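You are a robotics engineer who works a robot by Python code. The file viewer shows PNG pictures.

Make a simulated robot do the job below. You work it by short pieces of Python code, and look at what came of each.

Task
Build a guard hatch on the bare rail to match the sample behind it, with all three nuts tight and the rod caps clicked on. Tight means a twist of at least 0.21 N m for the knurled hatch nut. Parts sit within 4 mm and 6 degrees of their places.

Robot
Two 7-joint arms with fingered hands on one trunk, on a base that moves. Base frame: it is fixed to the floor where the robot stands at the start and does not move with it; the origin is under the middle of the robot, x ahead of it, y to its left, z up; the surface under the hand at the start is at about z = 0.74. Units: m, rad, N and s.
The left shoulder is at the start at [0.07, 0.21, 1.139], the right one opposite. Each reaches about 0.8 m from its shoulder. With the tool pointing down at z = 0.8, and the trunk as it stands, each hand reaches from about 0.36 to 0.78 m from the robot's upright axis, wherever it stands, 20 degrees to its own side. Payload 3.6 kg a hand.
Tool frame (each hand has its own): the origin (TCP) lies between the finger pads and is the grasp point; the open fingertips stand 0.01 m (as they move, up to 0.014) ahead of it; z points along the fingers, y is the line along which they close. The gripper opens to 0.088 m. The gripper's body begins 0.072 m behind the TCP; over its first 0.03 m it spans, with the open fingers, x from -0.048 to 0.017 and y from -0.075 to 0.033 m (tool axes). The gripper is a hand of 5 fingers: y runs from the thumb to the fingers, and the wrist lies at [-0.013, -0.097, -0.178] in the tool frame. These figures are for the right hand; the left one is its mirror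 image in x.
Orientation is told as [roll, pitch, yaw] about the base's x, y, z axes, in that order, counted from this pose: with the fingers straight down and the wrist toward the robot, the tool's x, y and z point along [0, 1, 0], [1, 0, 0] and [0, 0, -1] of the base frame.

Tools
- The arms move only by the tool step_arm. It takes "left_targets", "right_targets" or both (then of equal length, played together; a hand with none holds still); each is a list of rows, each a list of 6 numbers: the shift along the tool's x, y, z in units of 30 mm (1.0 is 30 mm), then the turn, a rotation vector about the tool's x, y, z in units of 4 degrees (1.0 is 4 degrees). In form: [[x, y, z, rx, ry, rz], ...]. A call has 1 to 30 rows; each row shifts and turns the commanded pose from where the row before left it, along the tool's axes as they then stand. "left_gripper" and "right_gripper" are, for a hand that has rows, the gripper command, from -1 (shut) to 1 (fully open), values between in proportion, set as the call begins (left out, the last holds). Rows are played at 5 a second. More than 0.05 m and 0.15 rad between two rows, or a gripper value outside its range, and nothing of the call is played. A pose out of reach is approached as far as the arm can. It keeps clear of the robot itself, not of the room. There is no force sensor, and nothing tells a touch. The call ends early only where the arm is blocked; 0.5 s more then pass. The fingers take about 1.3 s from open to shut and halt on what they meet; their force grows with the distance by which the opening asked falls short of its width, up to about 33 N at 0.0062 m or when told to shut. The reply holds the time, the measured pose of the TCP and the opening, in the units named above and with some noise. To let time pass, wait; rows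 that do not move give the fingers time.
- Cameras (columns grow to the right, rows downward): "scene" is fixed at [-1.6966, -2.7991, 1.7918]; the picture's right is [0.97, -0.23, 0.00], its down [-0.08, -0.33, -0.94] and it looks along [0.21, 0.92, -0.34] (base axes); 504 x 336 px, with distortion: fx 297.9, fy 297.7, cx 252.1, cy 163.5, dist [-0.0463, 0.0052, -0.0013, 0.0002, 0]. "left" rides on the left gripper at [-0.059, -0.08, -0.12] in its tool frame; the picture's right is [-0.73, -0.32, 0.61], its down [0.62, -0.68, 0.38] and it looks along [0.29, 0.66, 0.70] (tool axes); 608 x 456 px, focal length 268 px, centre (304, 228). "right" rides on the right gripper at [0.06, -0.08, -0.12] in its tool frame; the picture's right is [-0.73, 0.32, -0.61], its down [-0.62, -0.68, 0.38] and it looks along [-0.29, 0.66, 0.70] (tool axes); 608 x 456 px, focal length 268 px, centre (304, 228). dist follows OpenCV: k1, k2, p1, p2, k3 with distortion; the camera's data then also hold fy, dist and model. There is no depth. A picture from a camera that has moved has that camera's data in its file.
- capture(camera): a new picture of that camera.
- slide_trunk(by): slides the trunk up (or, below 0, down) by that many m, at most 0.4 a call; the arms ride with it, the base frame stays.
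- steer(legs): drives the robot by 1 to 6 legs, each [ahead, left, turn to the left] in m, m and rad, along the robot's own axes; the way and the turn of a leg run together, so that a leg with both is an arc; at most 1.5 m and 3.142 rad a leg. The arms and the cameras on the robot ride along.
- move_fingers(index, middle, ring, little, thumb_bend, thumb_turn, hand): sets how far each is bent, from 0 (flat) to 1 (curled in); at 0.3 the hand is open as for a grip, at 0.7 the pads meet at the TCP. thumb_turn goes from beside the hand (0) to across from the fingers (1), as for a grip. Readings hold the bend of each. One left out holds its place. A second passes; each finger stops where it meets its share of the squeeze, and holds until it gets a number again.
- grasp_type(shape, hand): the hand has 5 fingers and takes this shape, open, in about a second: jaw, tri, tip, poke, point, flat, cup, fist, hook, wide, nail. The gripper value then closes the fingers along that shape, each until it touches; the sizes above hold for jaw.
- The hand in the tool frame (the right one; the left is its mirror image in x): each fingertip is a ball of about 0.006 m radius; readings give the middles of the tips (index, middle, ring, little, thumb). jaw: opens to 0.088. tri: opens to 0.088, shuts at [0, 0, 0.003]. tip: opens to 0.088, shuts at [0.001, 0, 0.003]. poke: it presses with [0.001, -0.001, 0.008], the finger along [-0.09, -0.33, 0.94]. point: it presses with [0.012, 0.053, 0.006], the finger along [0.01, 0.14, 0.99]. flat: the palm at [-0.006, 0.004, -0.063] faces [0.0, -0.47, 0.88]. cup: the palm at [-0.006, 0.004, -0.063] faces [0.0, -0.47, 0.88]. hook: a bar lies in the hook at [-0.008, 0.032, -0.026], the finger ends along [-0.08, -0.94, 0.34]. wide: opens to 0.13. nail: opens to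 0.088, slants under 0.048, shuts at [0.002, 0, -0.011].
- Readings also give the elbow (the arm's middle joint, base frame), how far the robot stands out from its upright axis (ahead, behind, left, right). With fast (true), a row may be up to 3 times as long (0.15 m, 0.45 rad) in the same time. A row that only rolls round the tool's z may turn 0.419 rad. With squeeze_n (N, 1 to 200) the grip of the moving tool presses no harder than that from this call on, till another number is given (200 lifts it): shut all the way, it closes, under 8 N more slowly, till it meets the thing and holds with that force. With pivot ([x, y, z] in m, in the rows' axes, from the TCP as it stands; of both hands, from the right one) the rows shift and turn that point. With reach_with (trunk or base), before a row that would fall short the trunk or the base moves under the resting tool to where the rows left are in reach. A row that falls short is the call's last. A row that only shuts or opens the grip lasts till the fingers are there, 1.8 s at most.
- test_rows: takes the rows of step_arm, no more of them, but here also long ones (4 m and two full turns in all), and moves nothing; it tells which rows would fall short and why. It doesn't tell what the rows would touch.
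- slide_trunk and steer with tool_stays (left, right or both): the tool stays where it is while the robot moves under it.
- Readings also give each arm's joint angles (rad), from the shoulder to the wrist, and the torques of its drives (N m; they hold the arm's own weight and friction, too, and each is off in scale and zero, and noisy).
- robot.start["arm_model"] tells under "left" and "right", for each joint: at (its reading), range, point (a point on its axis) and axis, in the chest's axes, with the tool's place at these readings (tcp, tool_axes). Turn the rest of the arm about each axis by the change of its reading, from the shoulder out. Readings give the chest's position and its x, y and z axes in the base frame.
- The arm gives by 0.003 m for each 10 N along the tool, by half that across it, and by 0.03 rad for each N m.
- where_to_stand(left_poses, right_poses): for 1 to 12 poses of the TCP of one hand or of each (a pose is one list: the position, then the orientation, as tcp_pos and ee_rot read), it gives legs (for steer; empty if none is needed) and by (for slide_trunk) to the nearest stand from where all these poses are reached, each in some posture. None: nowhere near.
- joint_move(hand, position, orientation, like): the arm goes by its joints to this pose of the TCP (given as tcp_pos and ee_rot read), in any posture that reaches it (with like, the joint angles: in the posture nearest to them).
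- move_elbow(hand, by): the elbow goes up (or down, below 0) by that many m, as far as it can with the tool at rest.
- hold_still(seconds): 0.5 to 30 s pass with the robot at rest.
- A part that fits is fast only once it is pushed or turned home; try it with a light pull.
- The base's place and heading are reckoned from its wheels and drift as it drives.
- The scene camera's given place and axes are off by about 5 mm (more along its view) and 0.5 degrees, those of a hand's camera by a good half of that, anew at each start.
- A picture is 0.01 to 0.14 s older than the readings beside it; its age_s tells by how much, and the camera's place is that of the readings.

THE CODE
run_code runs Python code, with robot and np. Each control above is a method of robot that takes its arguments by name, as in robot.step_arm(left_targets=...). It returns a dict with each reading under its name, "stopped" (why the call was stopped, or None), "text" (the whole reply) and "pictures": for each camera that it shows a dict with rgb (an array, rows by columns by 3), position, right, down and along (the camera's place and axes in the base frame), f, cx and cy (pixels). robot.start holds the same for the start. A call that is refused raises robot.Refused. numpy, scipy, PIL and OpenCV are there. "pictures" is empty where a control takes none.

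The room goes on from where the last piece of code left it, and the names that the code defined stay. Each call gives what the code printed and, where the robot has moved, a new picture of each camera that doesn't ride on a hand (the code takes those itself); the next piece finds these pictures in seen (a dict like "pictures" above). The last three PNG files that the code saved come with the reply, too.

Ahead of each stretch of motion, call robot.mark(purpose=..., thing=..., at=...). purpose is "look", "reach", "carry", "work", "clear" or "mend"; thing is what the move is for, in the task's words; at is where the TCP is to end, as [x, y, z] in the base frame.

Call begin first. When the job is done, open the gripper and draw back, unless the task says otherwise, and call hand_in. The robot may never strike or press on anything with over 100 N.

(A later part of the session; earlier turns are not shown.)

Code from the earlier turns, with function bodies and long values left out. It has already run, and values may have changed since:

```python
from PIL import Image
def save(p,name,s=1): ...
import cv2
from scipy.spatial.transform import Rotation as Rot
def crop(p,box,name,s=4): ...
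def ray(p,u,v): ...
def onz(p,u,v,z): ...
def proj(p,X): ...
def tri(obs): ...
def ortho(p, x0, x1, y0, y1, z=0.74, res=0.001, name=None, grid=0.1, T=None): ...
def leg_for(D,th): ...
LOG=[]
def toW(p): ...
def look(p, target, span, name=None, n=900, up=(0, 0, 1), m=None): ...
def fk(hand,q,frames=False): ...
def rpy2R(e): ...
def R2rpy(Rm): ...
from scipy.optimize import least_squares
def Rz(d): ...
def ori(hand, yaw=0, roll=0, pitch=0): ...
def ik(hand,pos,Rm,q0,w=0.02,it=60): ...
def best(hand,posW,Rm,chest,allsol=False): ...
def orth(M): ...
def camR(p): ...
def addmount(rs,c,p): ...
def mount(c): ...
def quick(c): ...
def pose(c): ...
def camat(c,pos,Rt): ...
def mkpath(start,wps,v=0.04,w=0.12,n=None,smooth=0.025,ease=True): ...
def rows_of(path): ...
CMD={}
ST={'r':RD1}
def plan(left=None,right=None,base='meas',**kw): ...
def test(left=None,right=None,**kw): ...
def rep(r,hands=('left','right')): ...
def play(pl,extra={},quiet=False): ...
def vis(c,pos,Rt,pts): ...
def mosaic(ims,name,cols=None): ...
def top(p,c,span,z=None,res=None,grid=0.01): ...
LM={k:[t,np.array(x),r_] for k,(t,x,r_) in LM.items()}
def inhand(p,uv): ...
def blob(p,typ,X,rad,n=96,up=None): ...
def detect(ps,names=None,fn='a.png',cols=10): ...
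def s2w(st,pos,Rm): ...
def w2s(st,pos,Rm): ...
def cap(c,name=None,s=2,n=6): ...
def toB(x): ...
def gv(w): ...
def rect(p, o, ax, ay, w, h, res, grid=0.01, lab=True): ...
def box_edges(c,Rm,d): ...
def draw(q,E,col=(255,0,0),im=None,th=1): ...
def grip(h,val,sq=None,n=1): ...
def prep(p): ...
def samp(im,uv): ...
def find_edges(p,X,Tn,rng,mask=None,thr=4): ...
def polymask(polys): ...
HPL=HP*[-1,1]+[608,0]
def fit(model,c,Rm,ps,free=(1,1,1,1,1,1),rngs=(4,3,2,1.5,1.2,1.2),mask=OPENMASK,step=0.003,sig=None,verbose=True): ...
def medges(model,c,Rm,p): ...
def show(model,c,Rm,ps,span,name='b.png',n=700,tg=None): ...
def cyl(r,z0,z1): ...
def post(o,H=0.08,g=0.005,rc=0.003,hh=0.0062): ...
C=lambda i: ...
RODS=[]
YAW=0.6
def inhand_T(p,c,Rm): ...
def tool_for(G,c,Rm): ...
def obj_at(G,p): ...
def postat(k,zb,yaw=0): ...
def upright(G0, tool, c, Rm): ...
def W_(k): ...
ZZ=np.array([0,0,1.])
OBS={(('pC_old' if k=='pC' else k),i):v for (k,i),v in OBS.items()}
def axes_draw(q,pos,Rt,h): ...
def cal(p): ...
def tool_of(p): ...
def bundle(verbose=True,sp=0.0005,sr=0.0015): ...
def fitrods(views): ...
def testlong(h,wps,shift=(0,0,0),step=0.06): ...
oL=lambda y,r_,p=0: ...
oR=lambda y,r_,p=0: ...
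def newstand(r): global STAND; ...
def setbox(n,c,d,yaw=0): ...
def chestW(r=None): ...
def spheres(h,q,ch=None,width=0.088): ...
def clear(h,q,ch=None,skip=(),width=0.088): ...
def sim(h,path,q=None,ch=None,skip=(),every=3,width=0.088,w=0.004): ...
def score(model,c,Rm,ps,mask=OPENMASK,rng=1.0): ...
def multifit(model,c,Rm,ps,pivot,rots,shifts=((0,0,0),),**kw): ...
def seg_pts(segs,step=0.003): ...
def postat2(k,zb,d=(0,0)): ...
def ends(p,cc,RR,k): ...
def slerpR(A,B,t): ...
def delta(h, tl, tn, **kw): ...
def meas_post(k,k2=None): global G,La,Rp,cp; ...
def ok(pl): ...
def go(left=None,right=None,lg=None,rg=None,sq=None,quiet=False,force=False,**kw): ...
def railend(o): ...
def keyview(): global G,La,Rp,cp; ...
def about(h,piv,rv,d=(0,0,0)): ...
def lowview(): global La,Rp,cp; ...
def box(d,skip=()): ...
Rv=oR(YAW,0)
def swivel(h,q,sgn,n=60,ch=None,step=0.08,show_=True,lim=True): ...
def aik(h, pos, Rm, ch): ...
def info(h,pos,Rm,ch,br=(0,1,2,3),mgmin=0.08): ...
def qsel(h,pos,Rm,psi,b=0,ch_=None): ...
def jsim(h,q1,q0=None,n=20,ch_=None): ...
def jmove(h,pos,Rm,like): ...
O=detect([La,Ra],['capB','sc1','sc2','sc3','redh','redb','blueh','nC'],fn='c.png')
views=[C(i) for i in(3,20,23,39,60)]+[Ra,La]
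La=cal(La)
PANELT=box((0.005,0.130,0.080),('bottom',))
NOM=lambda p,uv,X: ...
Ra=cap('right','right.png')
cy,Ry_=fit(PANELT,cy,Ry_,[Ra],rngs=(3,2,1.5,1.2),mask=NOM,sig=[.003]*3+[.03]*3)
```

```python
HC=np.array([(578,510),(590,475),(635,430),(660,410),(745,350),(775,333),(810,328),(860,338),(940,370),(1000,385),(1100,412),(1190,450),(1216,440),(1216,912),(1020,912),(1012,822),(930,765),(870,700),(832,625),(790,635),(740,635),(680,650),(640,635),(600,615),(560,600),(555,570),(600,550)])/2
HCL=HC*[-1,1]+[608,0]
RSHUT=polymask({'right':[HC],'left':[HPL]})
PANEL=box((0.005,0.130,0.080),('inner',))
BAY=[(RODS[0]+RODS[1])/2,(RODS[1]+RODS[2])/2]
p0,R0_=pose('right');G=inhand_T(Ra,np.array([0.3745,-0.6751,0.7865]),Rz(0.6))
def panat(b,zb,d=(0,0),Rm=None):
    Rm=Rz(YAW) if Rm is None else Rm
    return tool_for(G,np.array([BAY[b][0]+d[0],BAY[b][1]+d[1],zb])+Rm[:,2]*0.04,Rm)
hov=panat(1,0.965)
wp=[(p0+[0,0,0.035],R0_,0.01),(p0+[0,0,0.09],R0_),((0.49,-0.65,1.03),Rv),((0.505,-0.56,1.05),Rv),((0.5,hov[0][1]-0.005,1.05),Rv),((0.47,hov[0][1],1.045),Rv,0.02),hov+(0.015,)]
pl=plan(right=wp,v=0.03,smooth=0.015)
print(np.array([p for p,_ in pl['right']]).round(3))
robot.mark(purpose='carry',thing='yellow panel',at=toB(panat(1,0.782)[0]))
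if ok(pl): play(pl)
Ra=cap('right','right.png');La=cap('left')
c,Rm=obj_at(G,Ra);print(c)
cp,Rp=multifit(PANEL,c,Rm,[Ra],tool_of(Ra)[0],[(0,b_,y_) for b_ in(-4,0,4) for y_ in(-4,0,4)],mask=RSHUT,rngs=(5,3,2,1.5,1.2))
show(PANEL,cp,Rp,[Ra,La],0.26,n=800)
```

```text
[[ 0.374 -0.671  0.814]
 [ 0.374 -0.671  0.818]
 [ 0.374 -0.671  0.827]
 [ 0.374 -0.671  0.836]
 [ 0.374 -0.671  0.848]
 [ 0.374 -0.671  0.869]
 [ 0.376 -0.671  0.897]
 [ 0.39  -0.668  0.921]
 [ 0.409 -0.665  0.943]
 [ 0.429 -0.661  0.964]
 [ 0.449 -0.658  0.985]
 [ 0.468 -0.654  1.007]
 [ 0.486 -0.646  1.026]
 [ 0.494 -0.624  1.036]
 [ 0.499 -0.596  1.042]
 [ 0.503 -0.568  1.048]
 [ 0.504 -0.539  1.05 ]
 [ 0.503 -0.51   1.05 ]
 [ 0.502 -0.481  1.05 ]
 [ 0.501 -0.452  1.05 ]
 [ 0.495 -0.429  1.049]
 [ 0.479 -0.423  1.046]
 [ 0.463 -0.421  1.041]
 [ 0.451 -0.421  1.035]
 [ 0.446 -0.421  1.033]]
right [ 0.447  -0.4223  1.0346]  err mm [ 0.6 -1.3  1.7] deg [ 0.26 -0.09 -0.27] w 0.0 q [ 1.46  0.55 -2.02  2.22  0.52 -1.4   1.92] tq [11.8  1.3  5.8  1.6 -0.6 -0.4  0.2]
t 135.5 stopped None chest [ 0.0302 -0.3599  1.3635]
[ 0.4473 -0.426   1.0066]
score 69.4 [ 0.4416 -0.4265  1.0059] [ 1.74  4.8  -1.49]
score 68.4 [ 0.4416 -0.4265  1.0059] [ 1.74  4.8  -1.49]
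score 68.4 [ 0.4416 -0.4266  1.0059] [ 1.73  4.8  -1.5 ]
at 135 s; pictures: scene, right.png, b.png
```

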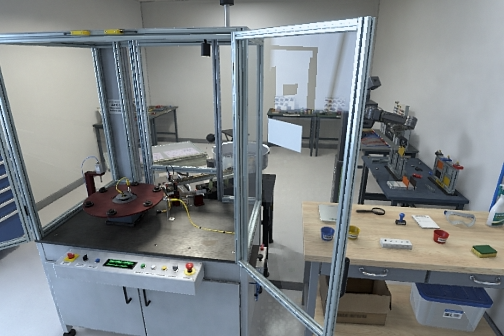

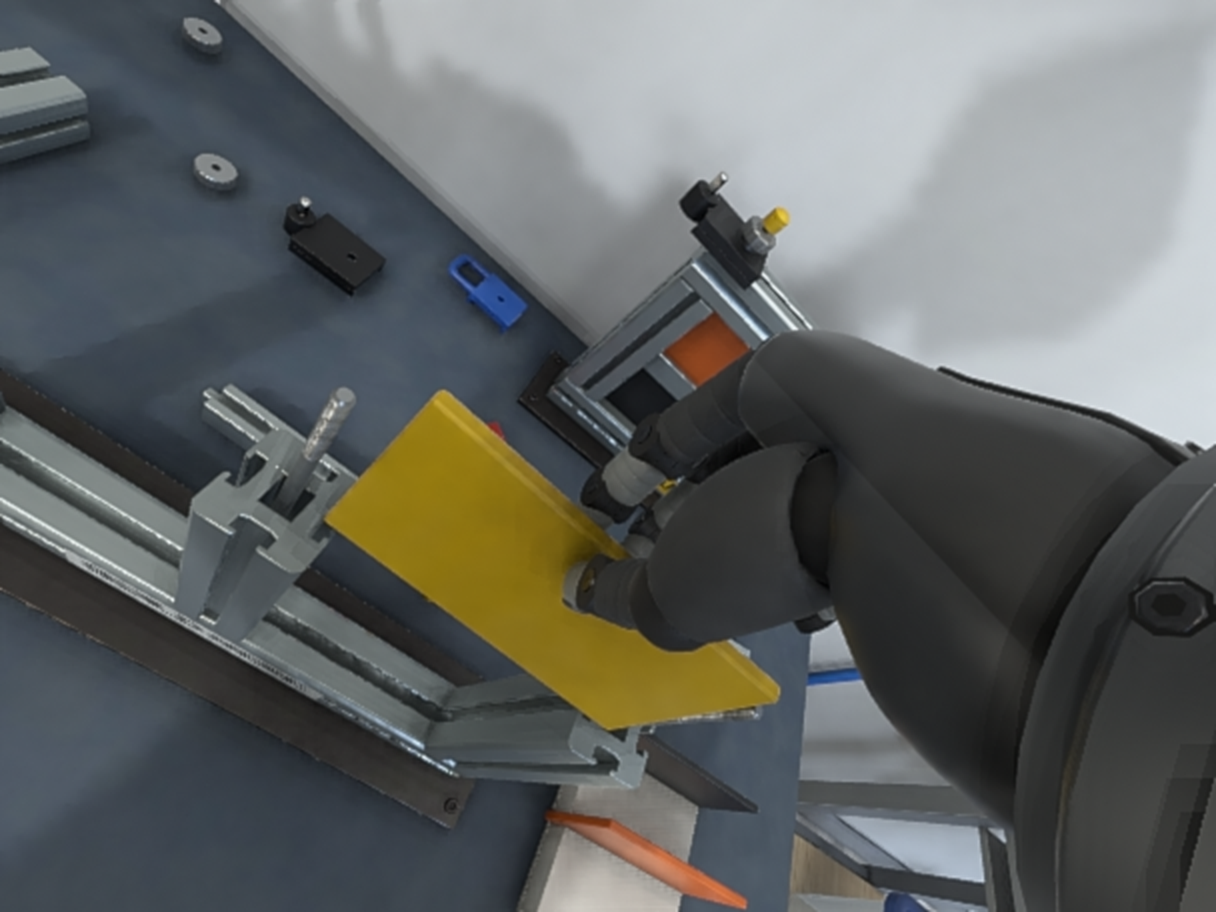

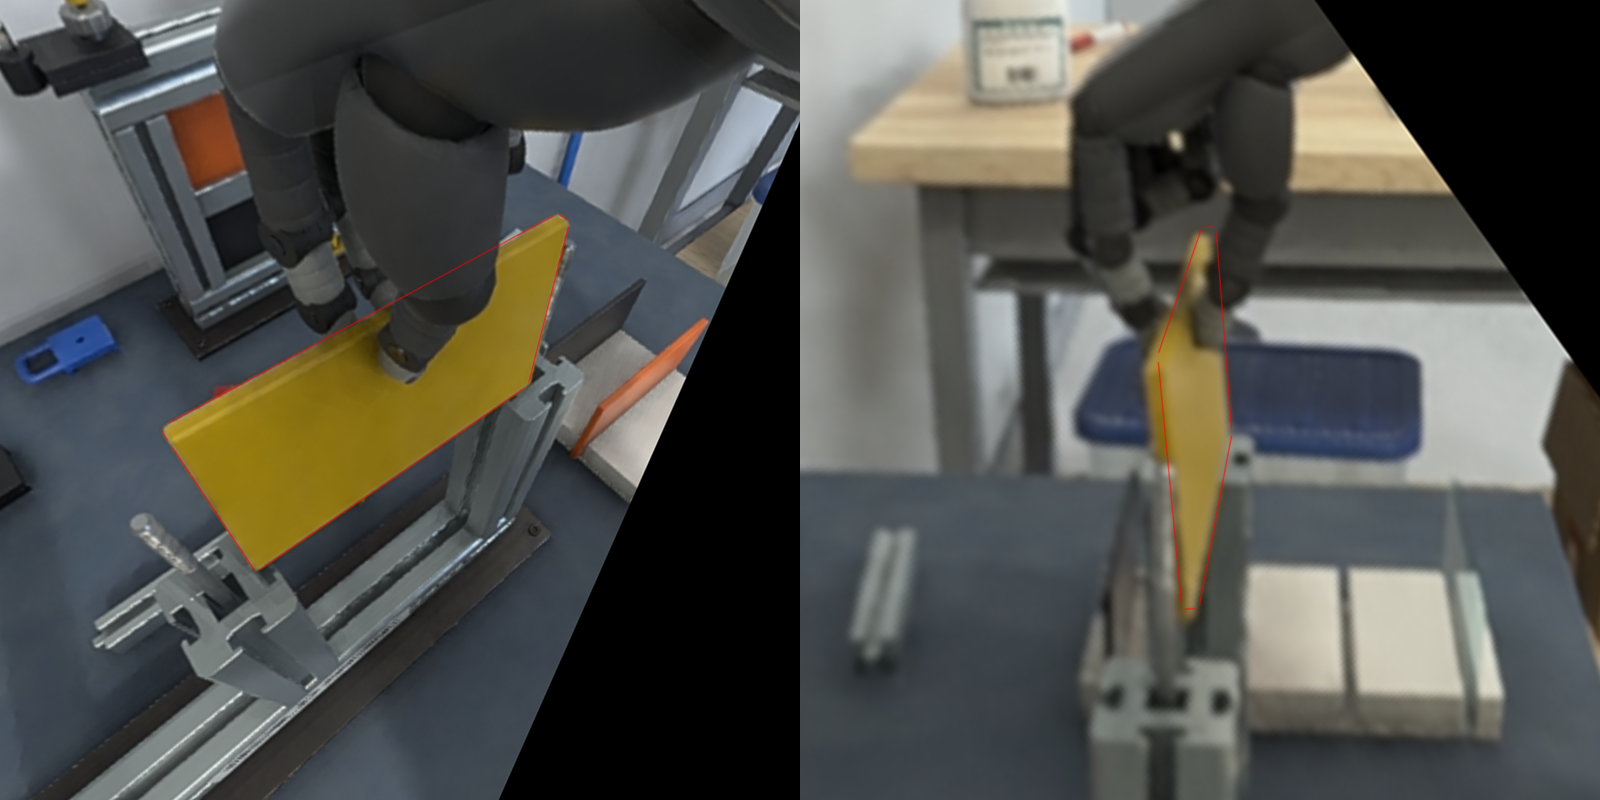

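```python
class Ob:
    def __init__(s,name,mk,c,R,free=(0,0,0,0,0,0),sig=(.003,.003,.003,.05,.05,.05),dims=None,dsig=None,occ=None,w=1.0):
        s.name,s.mk,s.c,s.R,s.free,s.sig=name,mk,np.array(c,float),np.array(R,float),np.array(free,bool),np.array(sig,float)
        s.dims=None if dims is None else np.array(dims,float);s.dsig=None if dsig is None else np.array(dsig,float);s.occ=occ;s.w=w
    def model(s,dims=None): return s.mk if s.dims is None else s.mk(s.dims if dims is None else dims)
    def copy(s,**kw):
        o=Ob(s.name,s.mk,s.c,s.R,s.free,s.sig,s.dims,s.dsig,s.occ,s.w)
        for k,v in kw.items(): setattr(o,k,np.array(v,bool if k=='free' else float) if v is not None else None)
        return o
    def __repr__(s): return '%s %s rpy %s%s'%(s.name,s.c.round(4),np.round(Rot.from_matrix(s.R).as_euler('xyz',degrees=True),2),'' if s.dims is None else ' dims %s'%np.round(s.dims*1e3,1))
def occluded(p,X,obs,me,sph):
    o=p['position'];out=np.zeros(len(X),bool)
    for b in obs:
        if b is me or b.occ is None: continue
        h=np.array(b.occ)/2+0.0007;oo=b.R.T@(o-b.c);d=(X-o)@b.R
        with np.errstate(all='ignore'):
            t1=(-h-oo)/d;t2=(h-oo)/d
        tn=np.minimum(t1,t2).max(1);tf=np.maximum(t1,t2).min(1);out|=(tn<tf)&(tn<1-0.002/np.linalg.norm(d,axis=1))&(tf>0)
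    if sph is not None:
        d=X-o;l=np.linalg.norm(d,axis=1);d=d/l[:,None];cc=sph[0]-o;t=d@cc.T;dist2=(cc**2).sum(1)[None]-t*t
        out|=((dist2<sph[1][None]**2)&(t>0)&(t<l[:,None])).any(1)
    return out
def othersph(p):
    h='left' if p['cam']=='right' else 'right';r=ST['r'];X,r_,nm=spheres(h,r[h+'_joint angles'],width=r[h+'_width']);return X,r_
def camE(p,E):
    Cm=np.stack([p['right'],p['down'],p['along']],1);q=dict(p);C2=Cm@Rot.from_rotvec(E[3:]).as_matrix()
    q.update(position=p['position']+Cm@E[:3],right=C2[:,0],down=C2[:,1],along=C2[:,2]);return q
def joint(ps,obs,mask,lms=(),rngs=(3,2,1.5,1.2,1.2),sp=0.0008,sr=0.002,verbose=True,cur=True,step=0.003):
    obs=[o.copy() for o in obs];ini=[o.copy() for o in obs];E=np.zeros((len(ps),6));sph=[othersph(p) if cur else None for p in ps]
    LO=[]
    for j,p in enumerate(ps):
        for k in lms:
            t,X,rad=LM[k];b=blob(p,t,X,rad)
            if b is None or b[1]<(60 if t=='y' else 15) or mask(p,b[0][None],None)[0] or np.abs(b[0]-proj(p,X)).max()>2.5: continue
            if any(occluded(p,X[None]+dd,obs,None,sph[j])[0] for dd in np.vstack([np.eye(3),-np.eye(3)])*0.008): continue
            LO.append((j,X,b[0],k))
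    for rng in rngs:
        qs=[camE(p,e) for p,e in zip(ps,E)];D=[]
        for j,q in enumerate(qs):
            for i,o in enumerate(obs):
                oo=o.R.T@(q['position']-o.c);segs=o.model()(oo)
                if not segs: continue
                X,T=seg_pts(segs,step);JX=None
                if o.dsig is not None:
                    JX=[]
                    for k in range(len(o.dims)):
                        dd=o.dims.copy();dd[k]+=1e-6;X2=seg_pts(o.model(dd)(oo),step)[0];JX.append((X2-X)/1e-6 if X2.shape==X.shape else np.zeros_like(X))
                    JX=np.array(JX)
                Xw=X@o.R.T+o.c;f,nrm,k,w=find_edges(q,Xw,T@o.R.T,rng,mask);k&=~occluded(q,Xw,obs,o,sph[j])
                if k.sum(): D.append((j,i,X[k],f[k],nrm[k],np.sqrt(w[k])*o.w,None if JX is None else JX[:,k]))
        idx=[];n=6*len(ps)
        for o in obs: m=o.free.sum();md=0 if o.dsig is None else len(o.dims);idx.append((n,n+m,n+m+md));n+=m+md
        def unpack(x):
            out=[]
            for o,(a,b,c) in zip(obs,idx):
                d=np.zeros(6);d[o.free]=x[a:b];out.append((o.c+d[:3],Rot.from_rotvec(d[3:]).as_matrix()@o.R if b>a else o.R,x[b:c]))
            return out
        fs=max(0.3,rng/4)
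        def res(x):
            Es=x[:6*len(ps)].reshape(-1,6);qs=[camE(p,e) for p,e in zip(ps,Es)];U_=unpack(x);r=[]
            for j,i,X,f,nrm,w,JX in D:
                c,Rm,dd=U_[i];XX=X if JX is None else X+np.tensordot(dd,JX,1);r.append(((proj(qs[j],XX@Rm.T+c)-f)*nrm).sum(1)*w)
            r+=[(proj(qs[j],X)-uv)*2 for j,X,uv,k in LO];r=np.concatenate(r);r=np.sign(r)*fs*np.sqrt(np.log1p((r/fs)**2))/0.6
            pr=[(Es/([sp]*3+[sr]*3)).ravel()]
            for o0,o,(c,Rm,dd) in zip(ini,obs,U_):
                if o.free.any(): pr.append((np.r_[c-o0.c,Rot.from_matrix(Rm@o0.R.T).as_rotvec()]/o.sig)[o.free])
                if len(dd): pr.append((o.dims+dd-o0.dims)/o.dsig)
            return np.r_[r,np.concatenate(pr)]
        x0=np.zeros(n);x0[:6*len(ps)]=E.ravel();s=least_squares(res,x0,x_scale=1e-3,max_nfev=12)
        E=s.x[:6*len(ps)].reshape(-1,6)
        for o,(c,Rm,dd) in zip(obs,unpack(s.x)):
            o.c,o.R=c,Rm
            if len(dd): o.dims=o.dims+dd
    qs=[camE(p,e) for p,e in zip(ps,E)]
    if verbose:
        print('E mm/mrad',np.round(E*1e3,1).tolist(),'lm',[(j,k) for j,X,uv,k in LO])
        for i,o in enumerate(obs):
            if o.free.any(): print(' ',o,'n',[sum(len(d[2]) for d in D if d[0]==j and d[1]==i) for j in range(len(ps))])
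    return qs,{o.name:o for o in obs}
def showall(qs,obs,tg,span,name='b.png',n=750):
    ims=[]
    for p,sp_ in zip(qs,span if hasattr(span,'__len__') else [span]*len(qs)):
        q=look(p,tg,sp_,n=n,up=(1e-3,0,1));im=q['rgb'].copy()
        for o in obs:
            segs=o.model()(o.R.T@(p['position']-o.c))
            if not segs: continue
            X,T=seg_pts(segs,0.002);Xw=X@o.R.T+o.c;k=~occluded(p,Xw,obs,o,None)
            for uv in proj(q,Xw[k]):
                if np.abs(uv).max()<5000: cv2.circle(im,tuple((uv*16).astype(int)),12,(255,0,0) if o.free.all() else (0,255,0),-1,cv2.LINE_AA,4)
        ims.append(im)
    mosaic(ims,name,min(2,len(ims)))
post2=lambda o:post(o,g=0.0045)
POSTS=[Ob('post%d'%(k+1),post2,(RODS[k][0],RODS[k][1],0.8685),Rz(YAW),(1,1,0,0,0,1),(.0007,.0007,1,1,1,.04),occ=(0.04,0.04,0.16)) for k in range(3)]
RODO=[Ob('rod%d'%(k+1),cyl(0.003,0.957,1.018),RODS[k],np.eye(3)) for k in range(3)]
LMS=['capA','capB','capC','sc1','sc2','sc3','nA','nB','nC','redh','redb','blueh']
pmk=lambda d:box(d,('inner',))
pan=Ob('panel',pmk,cp+[0.002,0,-0.002],Rp,(1,)*6,(.01,.01,.01,.2,.2,.2),dims=(0.005,0.131,0.081),dsig=(0.0003,0.002,0.002),occ=(0.005,0.131,0.081))
qs,F=joint([Ra,La],POSTS+RODO+[pan],RSHUT,LMS,rngs=(4,3,2,1.5,1.2,1.2))
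showall(qs,list(F.values()),(0.447,-0.425,0.98),0.24)
```

```text
E mm/mrad [[-0.7, -1.0, -0.2, 3.2, 0.9, 0.4], [1.4, 0.2, 0.6, 2.3, -0.1, 0.8]] lm [(0, 'sc1'), (0, 'nA'), (0, 'nB'), (0, 'blueh'), (1, 'capB'), (1, 'sc1'), (1, 'sc2'), (1, 'sc3'), (1, 'nC'), (1, 'redh'), (1, 'redb')]
  post1 [ 0.4445 -0.185   0.8685] rpy [0.   0.   0.18] n [1, 169]
  post2 [ 0.4453 -0.3448  0.8685] rpy [ 0.    0.   -0.09] n [197, 209]
  post3 [ 0.4469 -0.505   0.8685] rpy [ 0.    0.   -0.26] n [170, 129]
  panel [ 0.4426 -0.4255  1.0062] rpy [ 1.67  5.35 -1.48] dims [  5.  130.8  78.8] n [81, 64]
at 135 s; pictures: b.png
```

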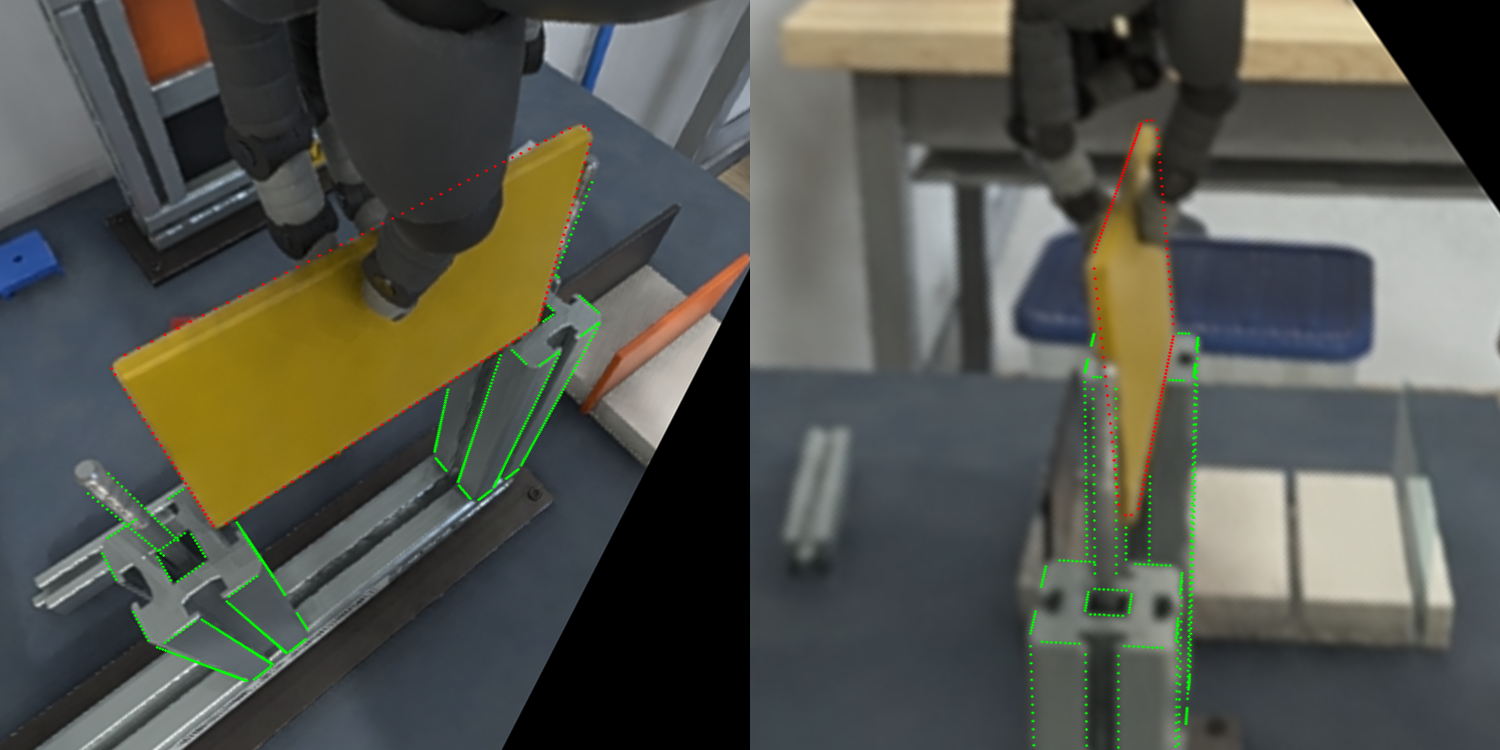

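```python
for k in range(3): POSTS[k]=F['post%d'%(k+1)].copy(sig=(.0005,.0005,1,1,1,.02))
BAY=[(POSTS[0].c+POSTS[1].c)/2,(POSTS[1].c+POSTS[2].c)/2]
def step_for(h,q,o,c,Rm):
    # commanded pose that takes object o (seen in refined picture q of hand h) to c,Rm
    Q=Rm@o.R.T;t=tool_of(q)[0];p0,R0_=CMD[h];return (p0+(np.array(c)+Q@(t-o.c))-t,Q@R0_)
def corners(o,b,hl=0.0655,hh=0.0395):
    for s,k in((1,b),(-1,b+1)):
        X=o.c+o.R@np.array([0,s*hl,-hh]);P_=POSTS[k].c;Xt=o.c+o.R@np.array([0,s*hl,hh])
        print('  %s foot: du %.1f  gap to slot bottom %.1f  z %.4f | top du %.1f gap %.1f'%('left' if s>0 else 'right',(X[0]-P_[0])*1e3,(s*(P_[1]-X[1])-0.0128)*1e3,X[2],(Xt[0]-P_[0])*1e3,(s*(P_[1]-Xt[1])-0.0128)*1e3))
def meas_pan(b,span=0.22,rots=None,**kw):
    global Ra,La,qs,F,pan,G
    Ra=cap('right');La=cap('left');c,Rm=obj_at(G,Ra);pan=pan.copy(c=c,R=Rm,sig=(.004,.004,.004,.06,.06,.06))
    if rots: c,Rm=multifit(pan.model(),c,Rm,[Ra],tool_of(Ra)[0],rots,mask=RSHUT,rngs=(4,3,2,1.5,1.2));pan=pan.copy(c=c,R=Rm)
    qs,F=joint([Ra,La],POSTS+RODO+[pan],RSHUT,LMS,**kw);pan=F[pan.name];G=inhand_T(qs[0],pan.c,pan.R);corners(pan,b,pan.dims[1]/2,pan.dims[2]/2)
    showall(qs,list(F.values()),pan.c-[0,0,0.025],span)
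pan=F['panel'].copy(dsig=(0.0003,0.0005,0.001));G=inhand_T(qs[0],pan.c,pan.R)
go(right=[step_for('right',qs[0],pan,(BAY[1][0],BAY[1][1],0.957+0.0395),Rz(YAW))],base='cmd',v=0.005,w=0.03)
meas_pan(1)
```

```text
right [ 0.4497 -0.4189  1.0261]  err mm [2.6 0.5 2.6] deg [ 0.04 -0.08 -0.39] w 0.0 q [ 1.54  0.46 -2.17  2.22  0.43 -1.42  2.04] tq [12.  -0.2  5.4  1.3 -0.6 -0.5  0.3]
t 136.9 stopped None chest [ 0.0302 -0.3593  1.3596]
E mm/mrad [[-0.9, 0.4, 0.1, -0.9, -0.3, -1.2], [1.1, 0.3, 0.5, 2.3, 0.3, 0.4]] lm [(0, 'capB'), (0, 'sc1'), (0, 'nA'), (0, 'nB'), (0, 'blueh'), (1, 'capB'), (1, 'sc1'), (1, 'sc2'), (1, 'sc3'), (1, 'nC'), (1, 'redh'), (1, 'redb')]
  post1 [ 0.4443 -0.185   0.8685] rpy [ 0.    0.   -0.18] n [0, 166]
  post2 [ 0.4454 -0.3448  0.8685] rpy [ 0.    0.   -0.27] n [189, 206]
  post3 [ 0.4469 -0.505   0.8685] rpy [ 0.    0.   -0.06] n [190, 149]
  panel [ 0.4467 -0.4236  0.9971] rpy [ 1.04 -0.45  4.02] dims [  4.8 130.5  77.2] n [70, 68]
  left foot: du -3.0  gap to slot bottom 0.3  z 0.9597 | top du -3.5 gap 1.7
  right foot: du 4.6  gap to slot bottom 4.2  z 0.9573 | top du 4.1 gap 2.8
at 137 s; pictures: scene, b.png
```

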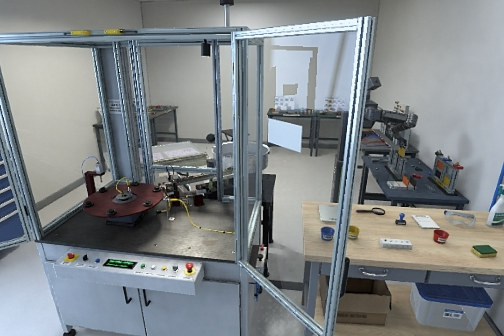

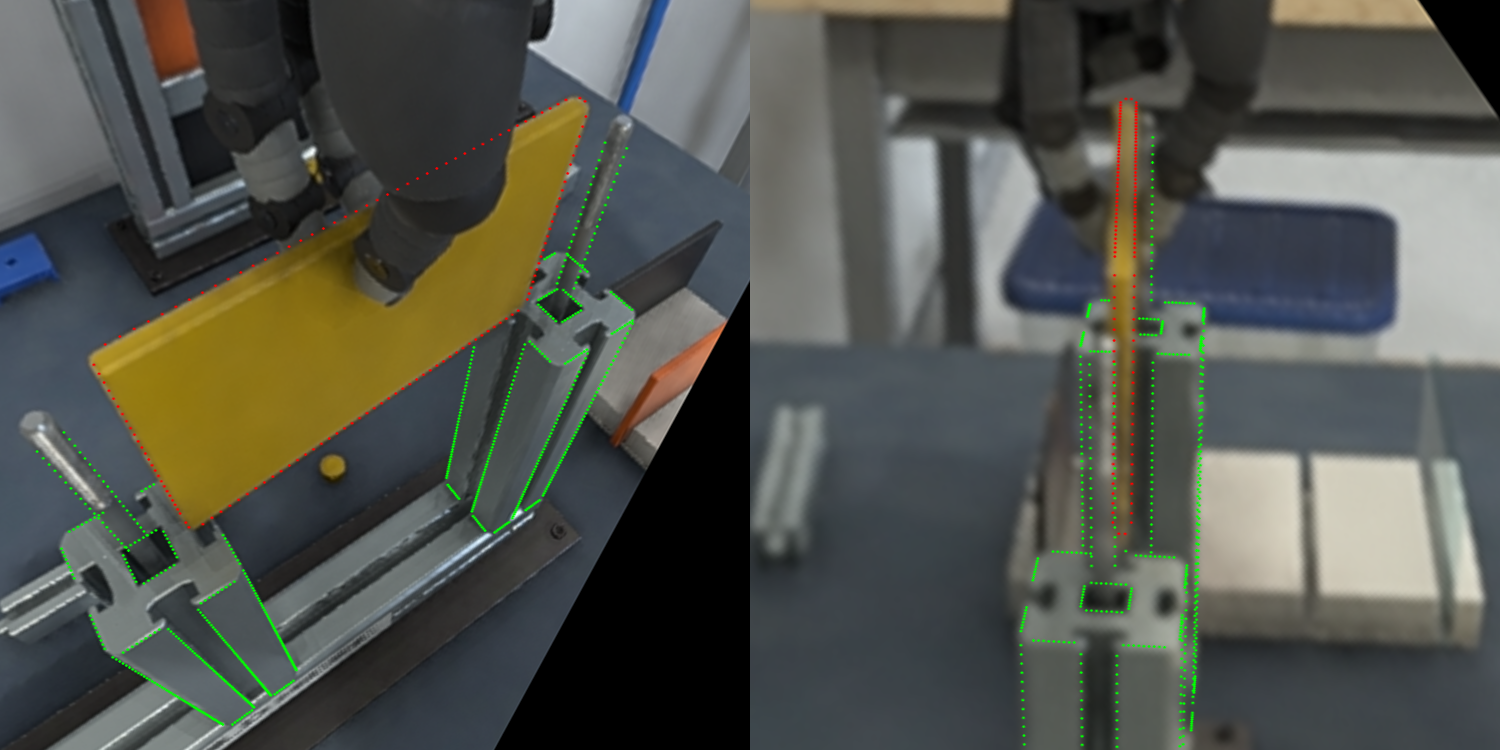

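```python
ids=[i for i in range(len(LOG)) if LOG[i]['cam']=='right'][-3:];print(ids)
def ymask(im): im=im.astype(float);return np.clip((np.minimum(im[...,0],im[...,1]*1.2)-im[...,2]-30)/40,0,1)
M=np.stack([ymask(LOG[i]['rgb']) for i in ids],-1)
im=(M*200+0.2*LOG[ids[-1]]['rgb']).astype(np.uint8)[180:380,150:410]
Image.fromarray(im).resize((1300,1000),Image.BICUBIC).save('a.png')
print(ST['r']['right_fingertips'],ST['r']['right_bend'])
```

```text
[64, 65, 67]
[[0.0082, 0.0047, 0.0036], [-0.0105, 0.0057, 0.0042], [-0.0212, -0.0035, -0.0547], [-0.0307, -0.0046, -0.0588], [-0.0014, -0.0079, 0.0033]] [0.7, 0.7, 1.0, 1.0, 0.69, 1.0]
at 137 s; pictures: a.png
```

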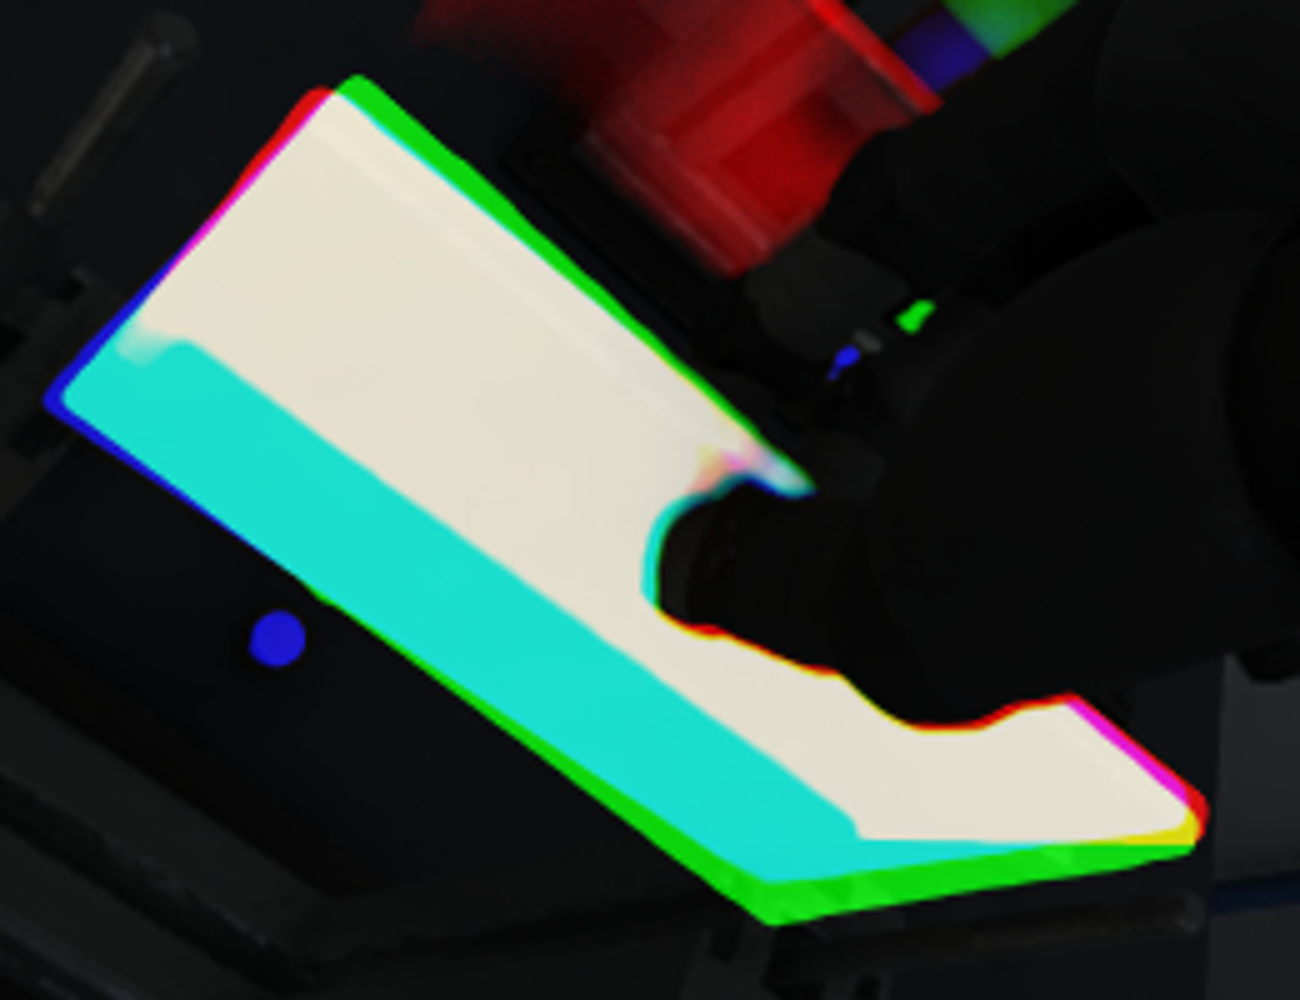

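```python
go(right=[step_for('right',qs[0],pan,(BAY[1][0],BAY[1][1],0.957+0.0395),slerpR(pan.R,Rz(YAW),0.6))],base='cmd',v=0.005,w=0.02,rg=-1,sq=200,n=4)
print(ST['r']['right_fingertips'],ST['r']['right_bend'])
pan=pan.copy(dims=(0.005,0.1307,0.078))
meas_pan(1,rots=[(0,b_,y_) for b_ in(-3,0,3) for y_ in(-3,0,3)])
```

```text
right [ 0.4479 -0.4216  1.0241]  err mm [ 1.1 -1.2  1.4] deg [ 0.06 -0.31 -0.31] w 0.0 q [ 1.58  0.4  -2.23  2.2   0.46 -1.42  2.13] tq [12.2  0.   5.1  1.4 -0.6 -0.6  0.3]
t 138.3 stopped None chest [ 0.0307 -0.3593  1.3656]
[[0.0065, 0.0055, 0.003], [-0.0065, 0.0053, 0.004], [-0.0212, -0.0035, -0.0547], [-0.0307, -0.0046, -0.0588], [-0.0015, -0.0068, 0.0015]] [0.7, 0.7, 1.0, 1.0, 0.69, 1.0]
score 73.2 [ 0.4456 -0.4257  0.9954] [1.41 0.88 1.84]
score 73.1 [ 0.4456 -0.4257  0.9955] [1.42 0.88 1.84]
score 73.1 [ 0.4456 -0.4257  0.9955] [1.42 0.88 1.84]
E mm/mrad [[-1.2, -1.3, 0.0, 1.2, 0.5, -2.2], [1.1, 0.1, 0.3, 2.0, 0.5, 1.2]] lm [(0, 'sc1'), (0, 'nA'), (0, 'nB'), (0, 'blueh'), (1, 'capB'), (1, 'sc1'), (1, 'sc2'), (1, 'sc3'), (1, 'nC'), (1, 'redh'), (1, 'redb')]
  post1 [ 0.4444 -0.1849  0.8685] rpy [ 0.    0.   -0.08] n [0, 165]
  post2 [ 0.4453 -0.3448  0.8685] rpy [ 0.    0.   -0.25] n [201, 212]
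  post3 [ 0.4469 -0.5047  0.8685] rpy [ 0.    0.   -0.25] n [186, 142]
  panel [ 0.4466 -0.4242  0.9951] rpy [1.2  1.26 1.87] dims [  5.2 131.   77.3] n [78, 64]
  left foot: du -1.8  gap to slot bottom 0.4  z 0.9579 | top du 0.0 gap 2.0
  right foot: du 0.9  gap to slot bottom 3.3  z 0.9551 | top du 2.6 gap 1.8
at 138 s; pictures: scene, b.png
```

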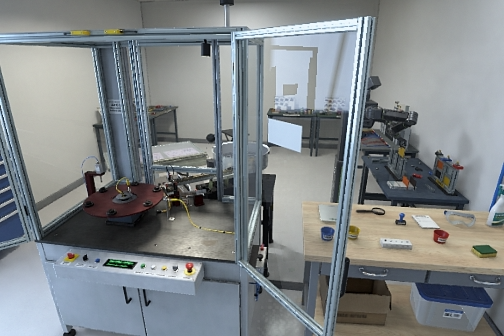

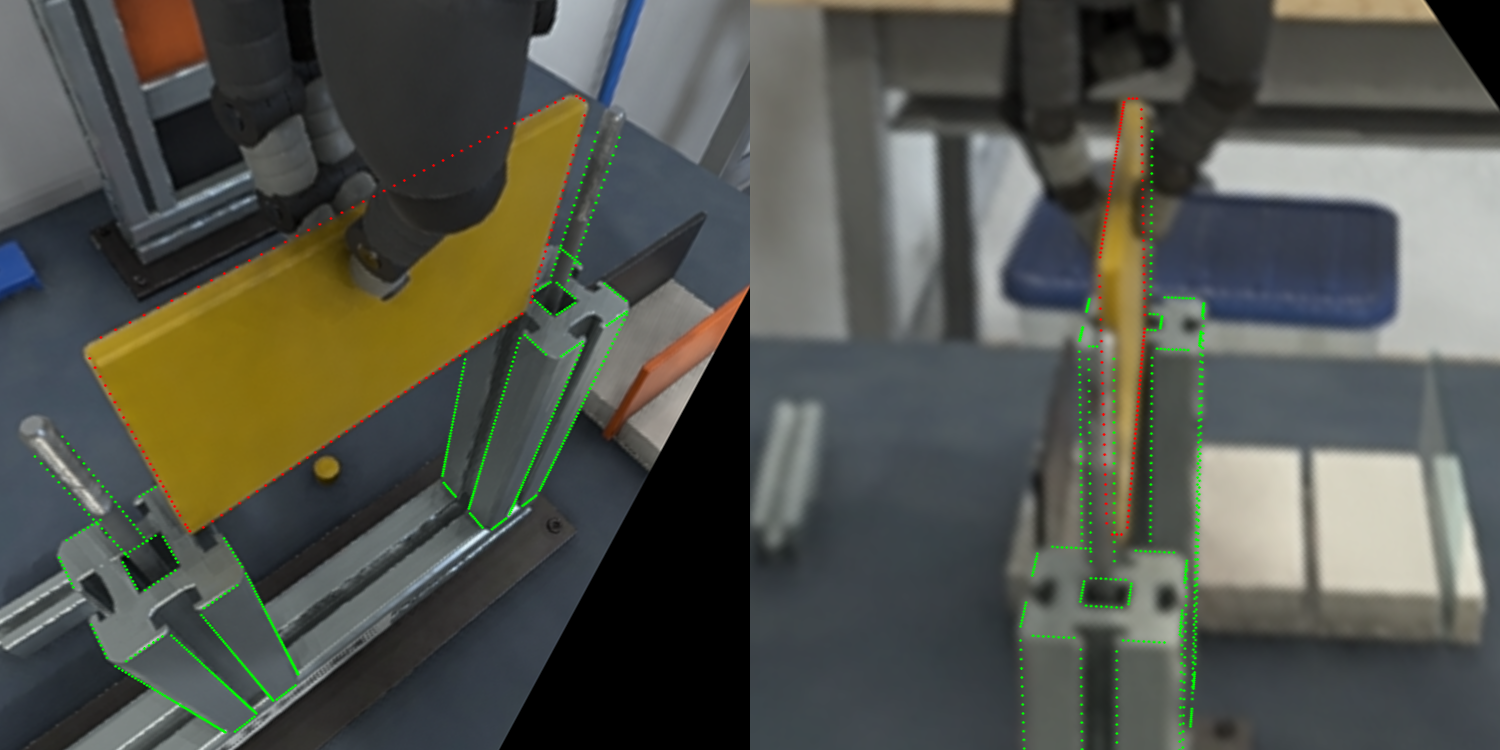

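```python
pan=pan.copy(dims=(0.005,0.131,0.0775),dsig=(0.0001,0.0002,0.0003))
def pan_target(b,zb,roll=0,pitch=0,d=(0,0)):
    Rm=Rz(YAW)@Rot.from_euler('xy',[roll,pitch],degrees=True).as_matrix();return np.array([BAY[b][0]+d[0],BAY[b][1]+d[1],zb])+Rm[:,2]*pan.dims[2]/2,Rm
go(right=[step_for('right',qs[0],pan,*pan_target(1,0.9545,0.6,0.6))],base='cmd',v=0.005,w=0.02)
meas_pan(1)
```

```text
right [ 0.4468 -0.4225  1.0232]  err mm [ 0.2 -1.3  2.4] deg [ 0.07 -0.15  0.  ] w 0.0 q [ 1.64  0.34 -2.3   2.2   0.49 -1.41  2.21] tq [12.3  0.2  5.   0.8 -0.5 -0.6  0.3]
t 139.1 stopped None chest [ 0.0294 -0.3596  1.3635]
E mm/mrad [[-1.5, -1.1, 0.9, 1.4, -0.8, -1.5], [0.9, 0.1, 0.3, 1.6, 0.8, 0.6]] lm [(0, 'sc1'), (0, 'nB'), (0, 'blueh'), (1, 'capB'), (1, 'sc1'), (1, 'sc2'), (1, 'sc3'), (1, 'nC'), (1, 'redh'), (1, 'redb')]
  post1 [ 0.4444 -0.1849  0.8685] rpy [0.   0.   0.32] n [0, 165]
  post2 [ 0.445  -0.3449  0.8685] rpy [ 0.    0.   -0.11] n [202, 207]
  post3 [ 0.447  -0.5049  0.8685] rpy [0.   0.   0.24] n [185, 147]
  panel [ 0.446  -0.4255  0.9933] rpy [0.81 0.79 0.96] dims [  5.  131.   77.5] n [79, 64]
  left foot: du -1.0  gap to slot bottom 1.9  z 0.9555 | top du 0.1 gap 3.0
  right foot: du -0.4  gap to slot bottom 1.8  z 0.9536 | top du 0.7 gap 0.7
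at 139 s; pictures: scene, b.png
```

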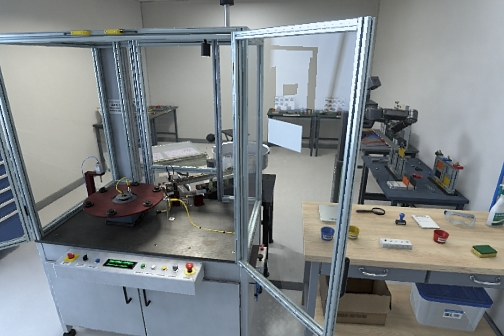

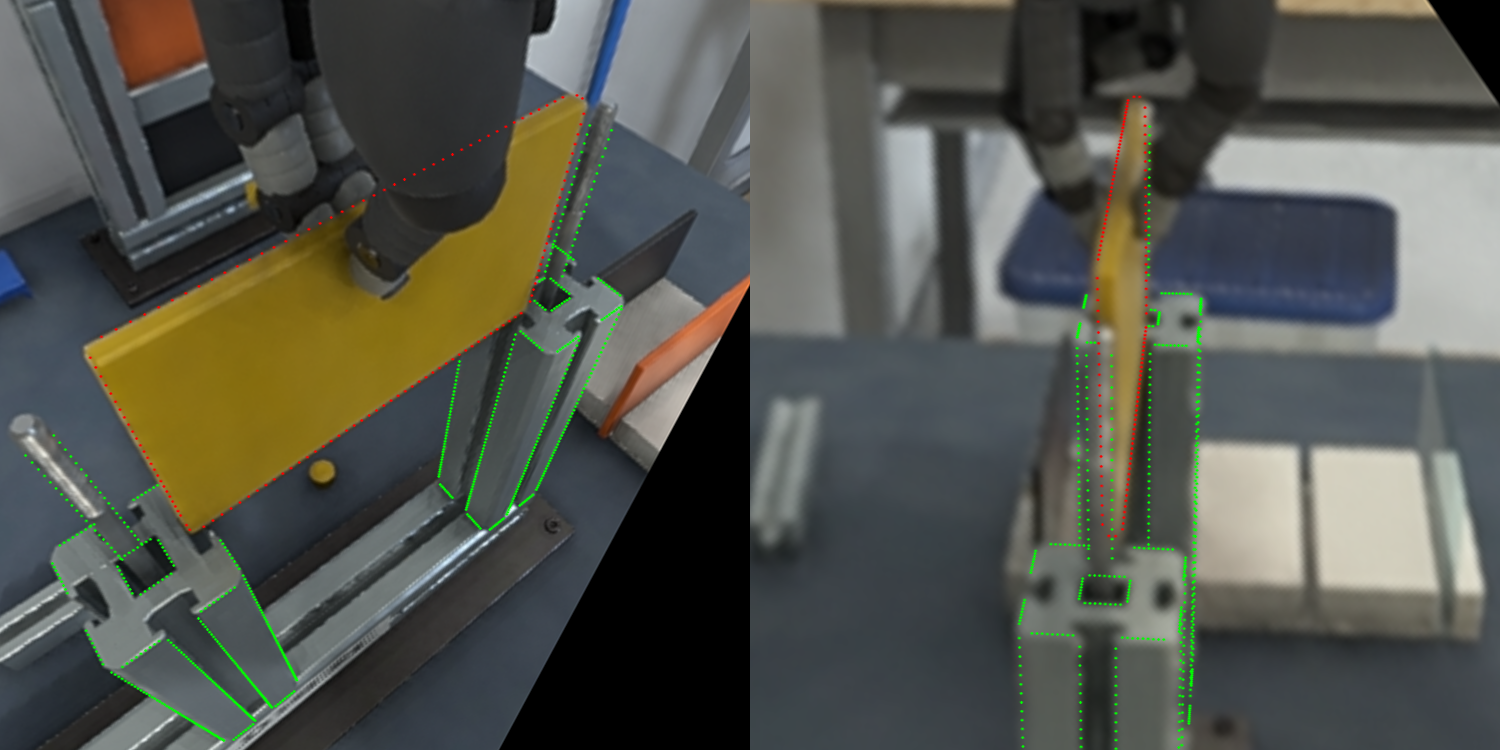

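```python
p0,R0_=CMD['right']
go(right=[(p0+[0.0006,0,-0.011],R0_)],base='cmd',v=0.003,ease=False)
c0=obj_at(G,cal(quick('right')))[0];print('pred',c0)
meas_pan(1)
```

```text
right [ 0.4476 -0.4223  1.0121]  err mm [ 0.4 -1.1  2.3] deg [ 0.03 -0.07 -0.09] w 0.0 q [ 1.61  0.33 -2.31  2.17  0.47 -1.4   2.22] tq [11.5  0.7  5.2  0.8 -0.6 -0.7  0.2]
t 140.4 stopped None chest [ 0.0293 -0.3601  1.3635]
pred [ 0.4456 -0.4269  0.9833]
E mm/mrad [[-1.0, -1.2, 1.0, 1.9, -1.3, -1.7], [1.0, 0.1, 0.4, 1.8, 0.6, 0.3]] lm [(0, 'sc1'), (0, 'nB'), (0, 'blueh'), (1, 'capB'), (1, 'sc1'), (1, 'sc2'), (1, 'sc3'), (1, 'nC'), (1, 'redh'), (1, 'redb')]
  post1 [ 0.4444 -0.185   0.8685] rpy [0.   0.   0.18] n [0, 163]
  post2 [ 0.4453 -0.3454  0.8685] rpy [ 0.    0.   -0.03] n [194, 206]
  post3 [ 0.4468 -0.5049  0.8685] rpy [ 0.    0.   -0.13] n [176, 147]
  panel [ 0.4464 -0.4254  0.9829] rpy [0.88 1.32 0.82] dims [  5.  131.   77.5] n [75, 52]
  left foot: du -0.7  gap to slot bottom 1.8  z 0.9452 | top du 1.1 gap 3.0
  right foot: du -0.5  gap to slot bottom 1.8  z 0.9431 | top du 1.3 gap 0.7
at 140 s; pictures: scene, b.png
```

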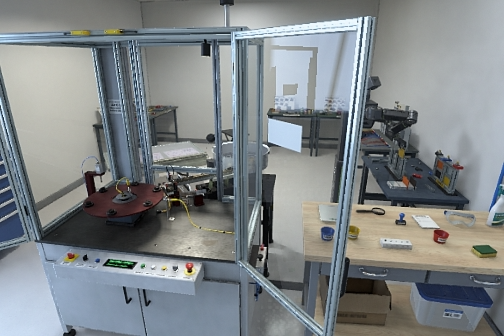

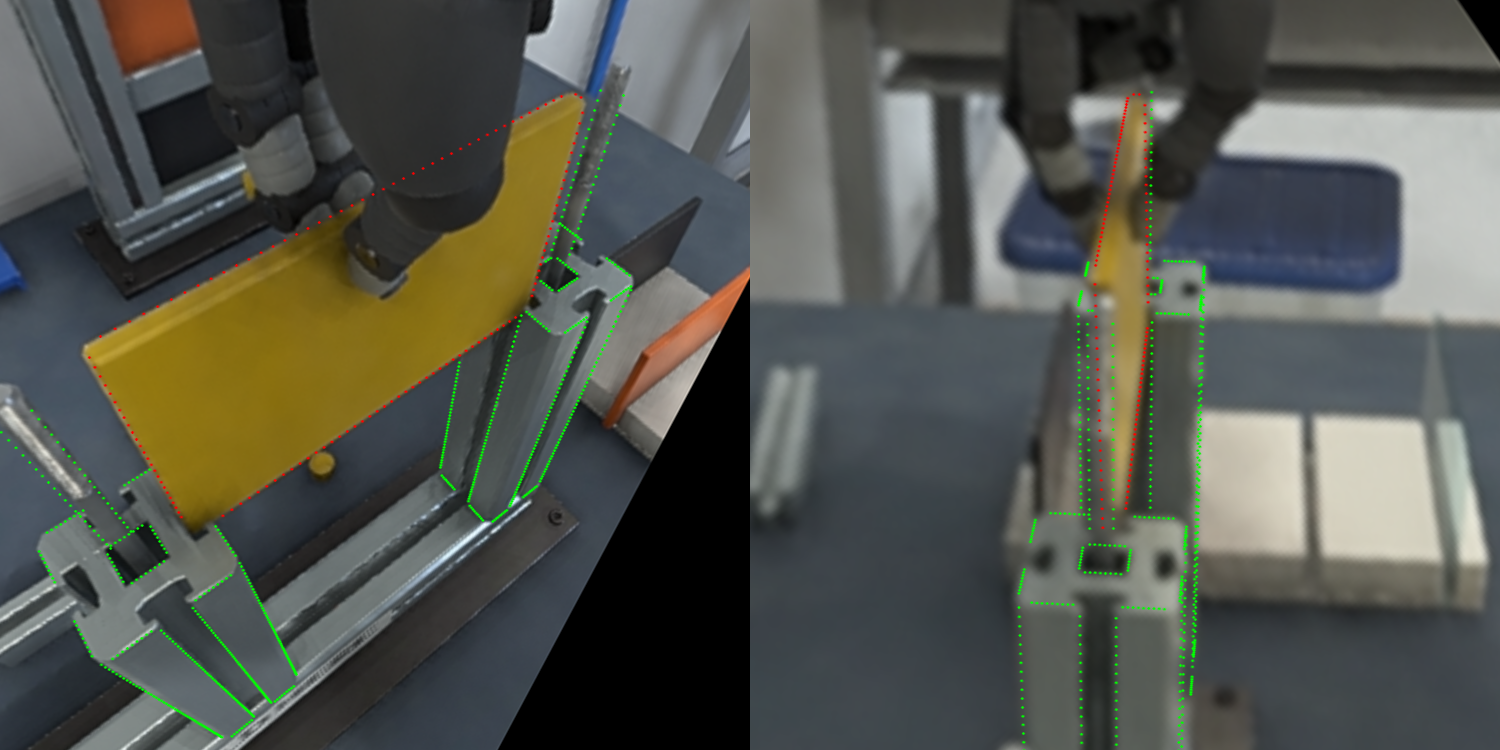

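```python
w1=step_for('right',qs[0],pan,*pan_target(1,0.915));w2=step_for('right',qs[0],pan,*pan_target(1,0.795))
pl=plan(right=[w1+(0.008,),w2],base='cmd',v=0.012,smooth=0.003);sim('right',pl['right'],width=0.005,every=5)
if ok(pl): play(pl)
meas_pan(1,span=0.25)
```

```text
0 [ 0.447 -0.421  1.01 ] q [ 1.58  0.36 -2.29  2.16  0.45 -1.41  2.18] err 0.000 elbow [ 0.39 -0.65  1.35] (0.058, 'rod2', 'fing')
5 [ 0.446 -0.42   0.976] q [ 1.45  0.35 -2.27  2.08  0.35 -1.41  2.16] err 0.009 elbow [ 0.39 -0.65  1.31] (0.045, 'post2', 'fing')
10 [ 0.446 -0.42   0.92 ] q [ 1.2   0.4  -2.17  1.92  0.18 -1.41  2.05] err 0.001 elbow [ 0.36 -0.66  1.24] (0.039, 'post2', 'fing')
15 [ 0.446 -0.42   0.864] q [ 0.92  0.43 -1.97  1.73 -0.   -1.33  1.9 ] err 0.000 elbow [ 0.32 -0.67  1.18] (0.023, 'post3', 'kn')
16 [ 0.446 -0.42   0.861] q [ 0.88  0.44 -1.93  1.72 -0.03 -1.33  1.87] err 0.000 elbow [ 0.31 -0.67  1.17] (0.023, 'post3', 'kn')
worst [((0.023, 'kn', 14), 'post3'), ((0.031, 'palm', 15), 'post2'), ((0.04, 'kn', 10), 'rod3'), ((0.048, 'kn', 6), 'rod2')]
right [ 0.4476 -0.4214  0.8627]  err mm [ 1.3 -1.2  2.1] deg [ 0.02 -0.29 -0.26] w 0.0 q [ 1.18  0.26 -2.34  1.73  0.16 -1.32  2.22] tq [10.9  0.3  4.8  1.2 -0.6 -0.7  0.2]
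t 144.1 stopped None chest [ 0.03   -0.36    1.3631]
E mm/mrad [[-0.7, -0.4, -0.1, 0.6, -3.6, 0.4], [1.4, 0.2, 0.4, 2.7, -0.1, -0.6]] lm [(0, 'sc1'), (0, 'sc2'), (0, 'sc3'), (0, 'redh'), (1, 'capB'), (1, 'sc1'), (1, 'sc2'), (1, 'sc3'), (1, 'nC'), (1, 'redh'), (1, 'redb')]
  post1 [ 0.4443 -0.185   0.8685] rpy [ 0.    0.   -0.07] n [0, 166]
  post2 [ 0.4456 -0.3439  0.8685] rpy [ 0.    0.   -0.19] n [56, 197]
  post3 [ 0.4468 -0.5055  0.8685] rpy [ 0.    0.   -0.08] n [75, 102]
  panel [ 0.4449 -0.4263  0.8338] rpy [-0.89 -0.09 -1.23] dims [  5.  131.   77.5] n [39, 0]
  left foot: du 1.0  gap to slot bottom 3.9  z 0.7940 | top du 0.9 gap 2.7
  right foot: du -3.4  gap to slot bottom -0.2  z 0.7960 | top du -3.5 gap 1.0
at 144 s; pictures: scene, b.png
```

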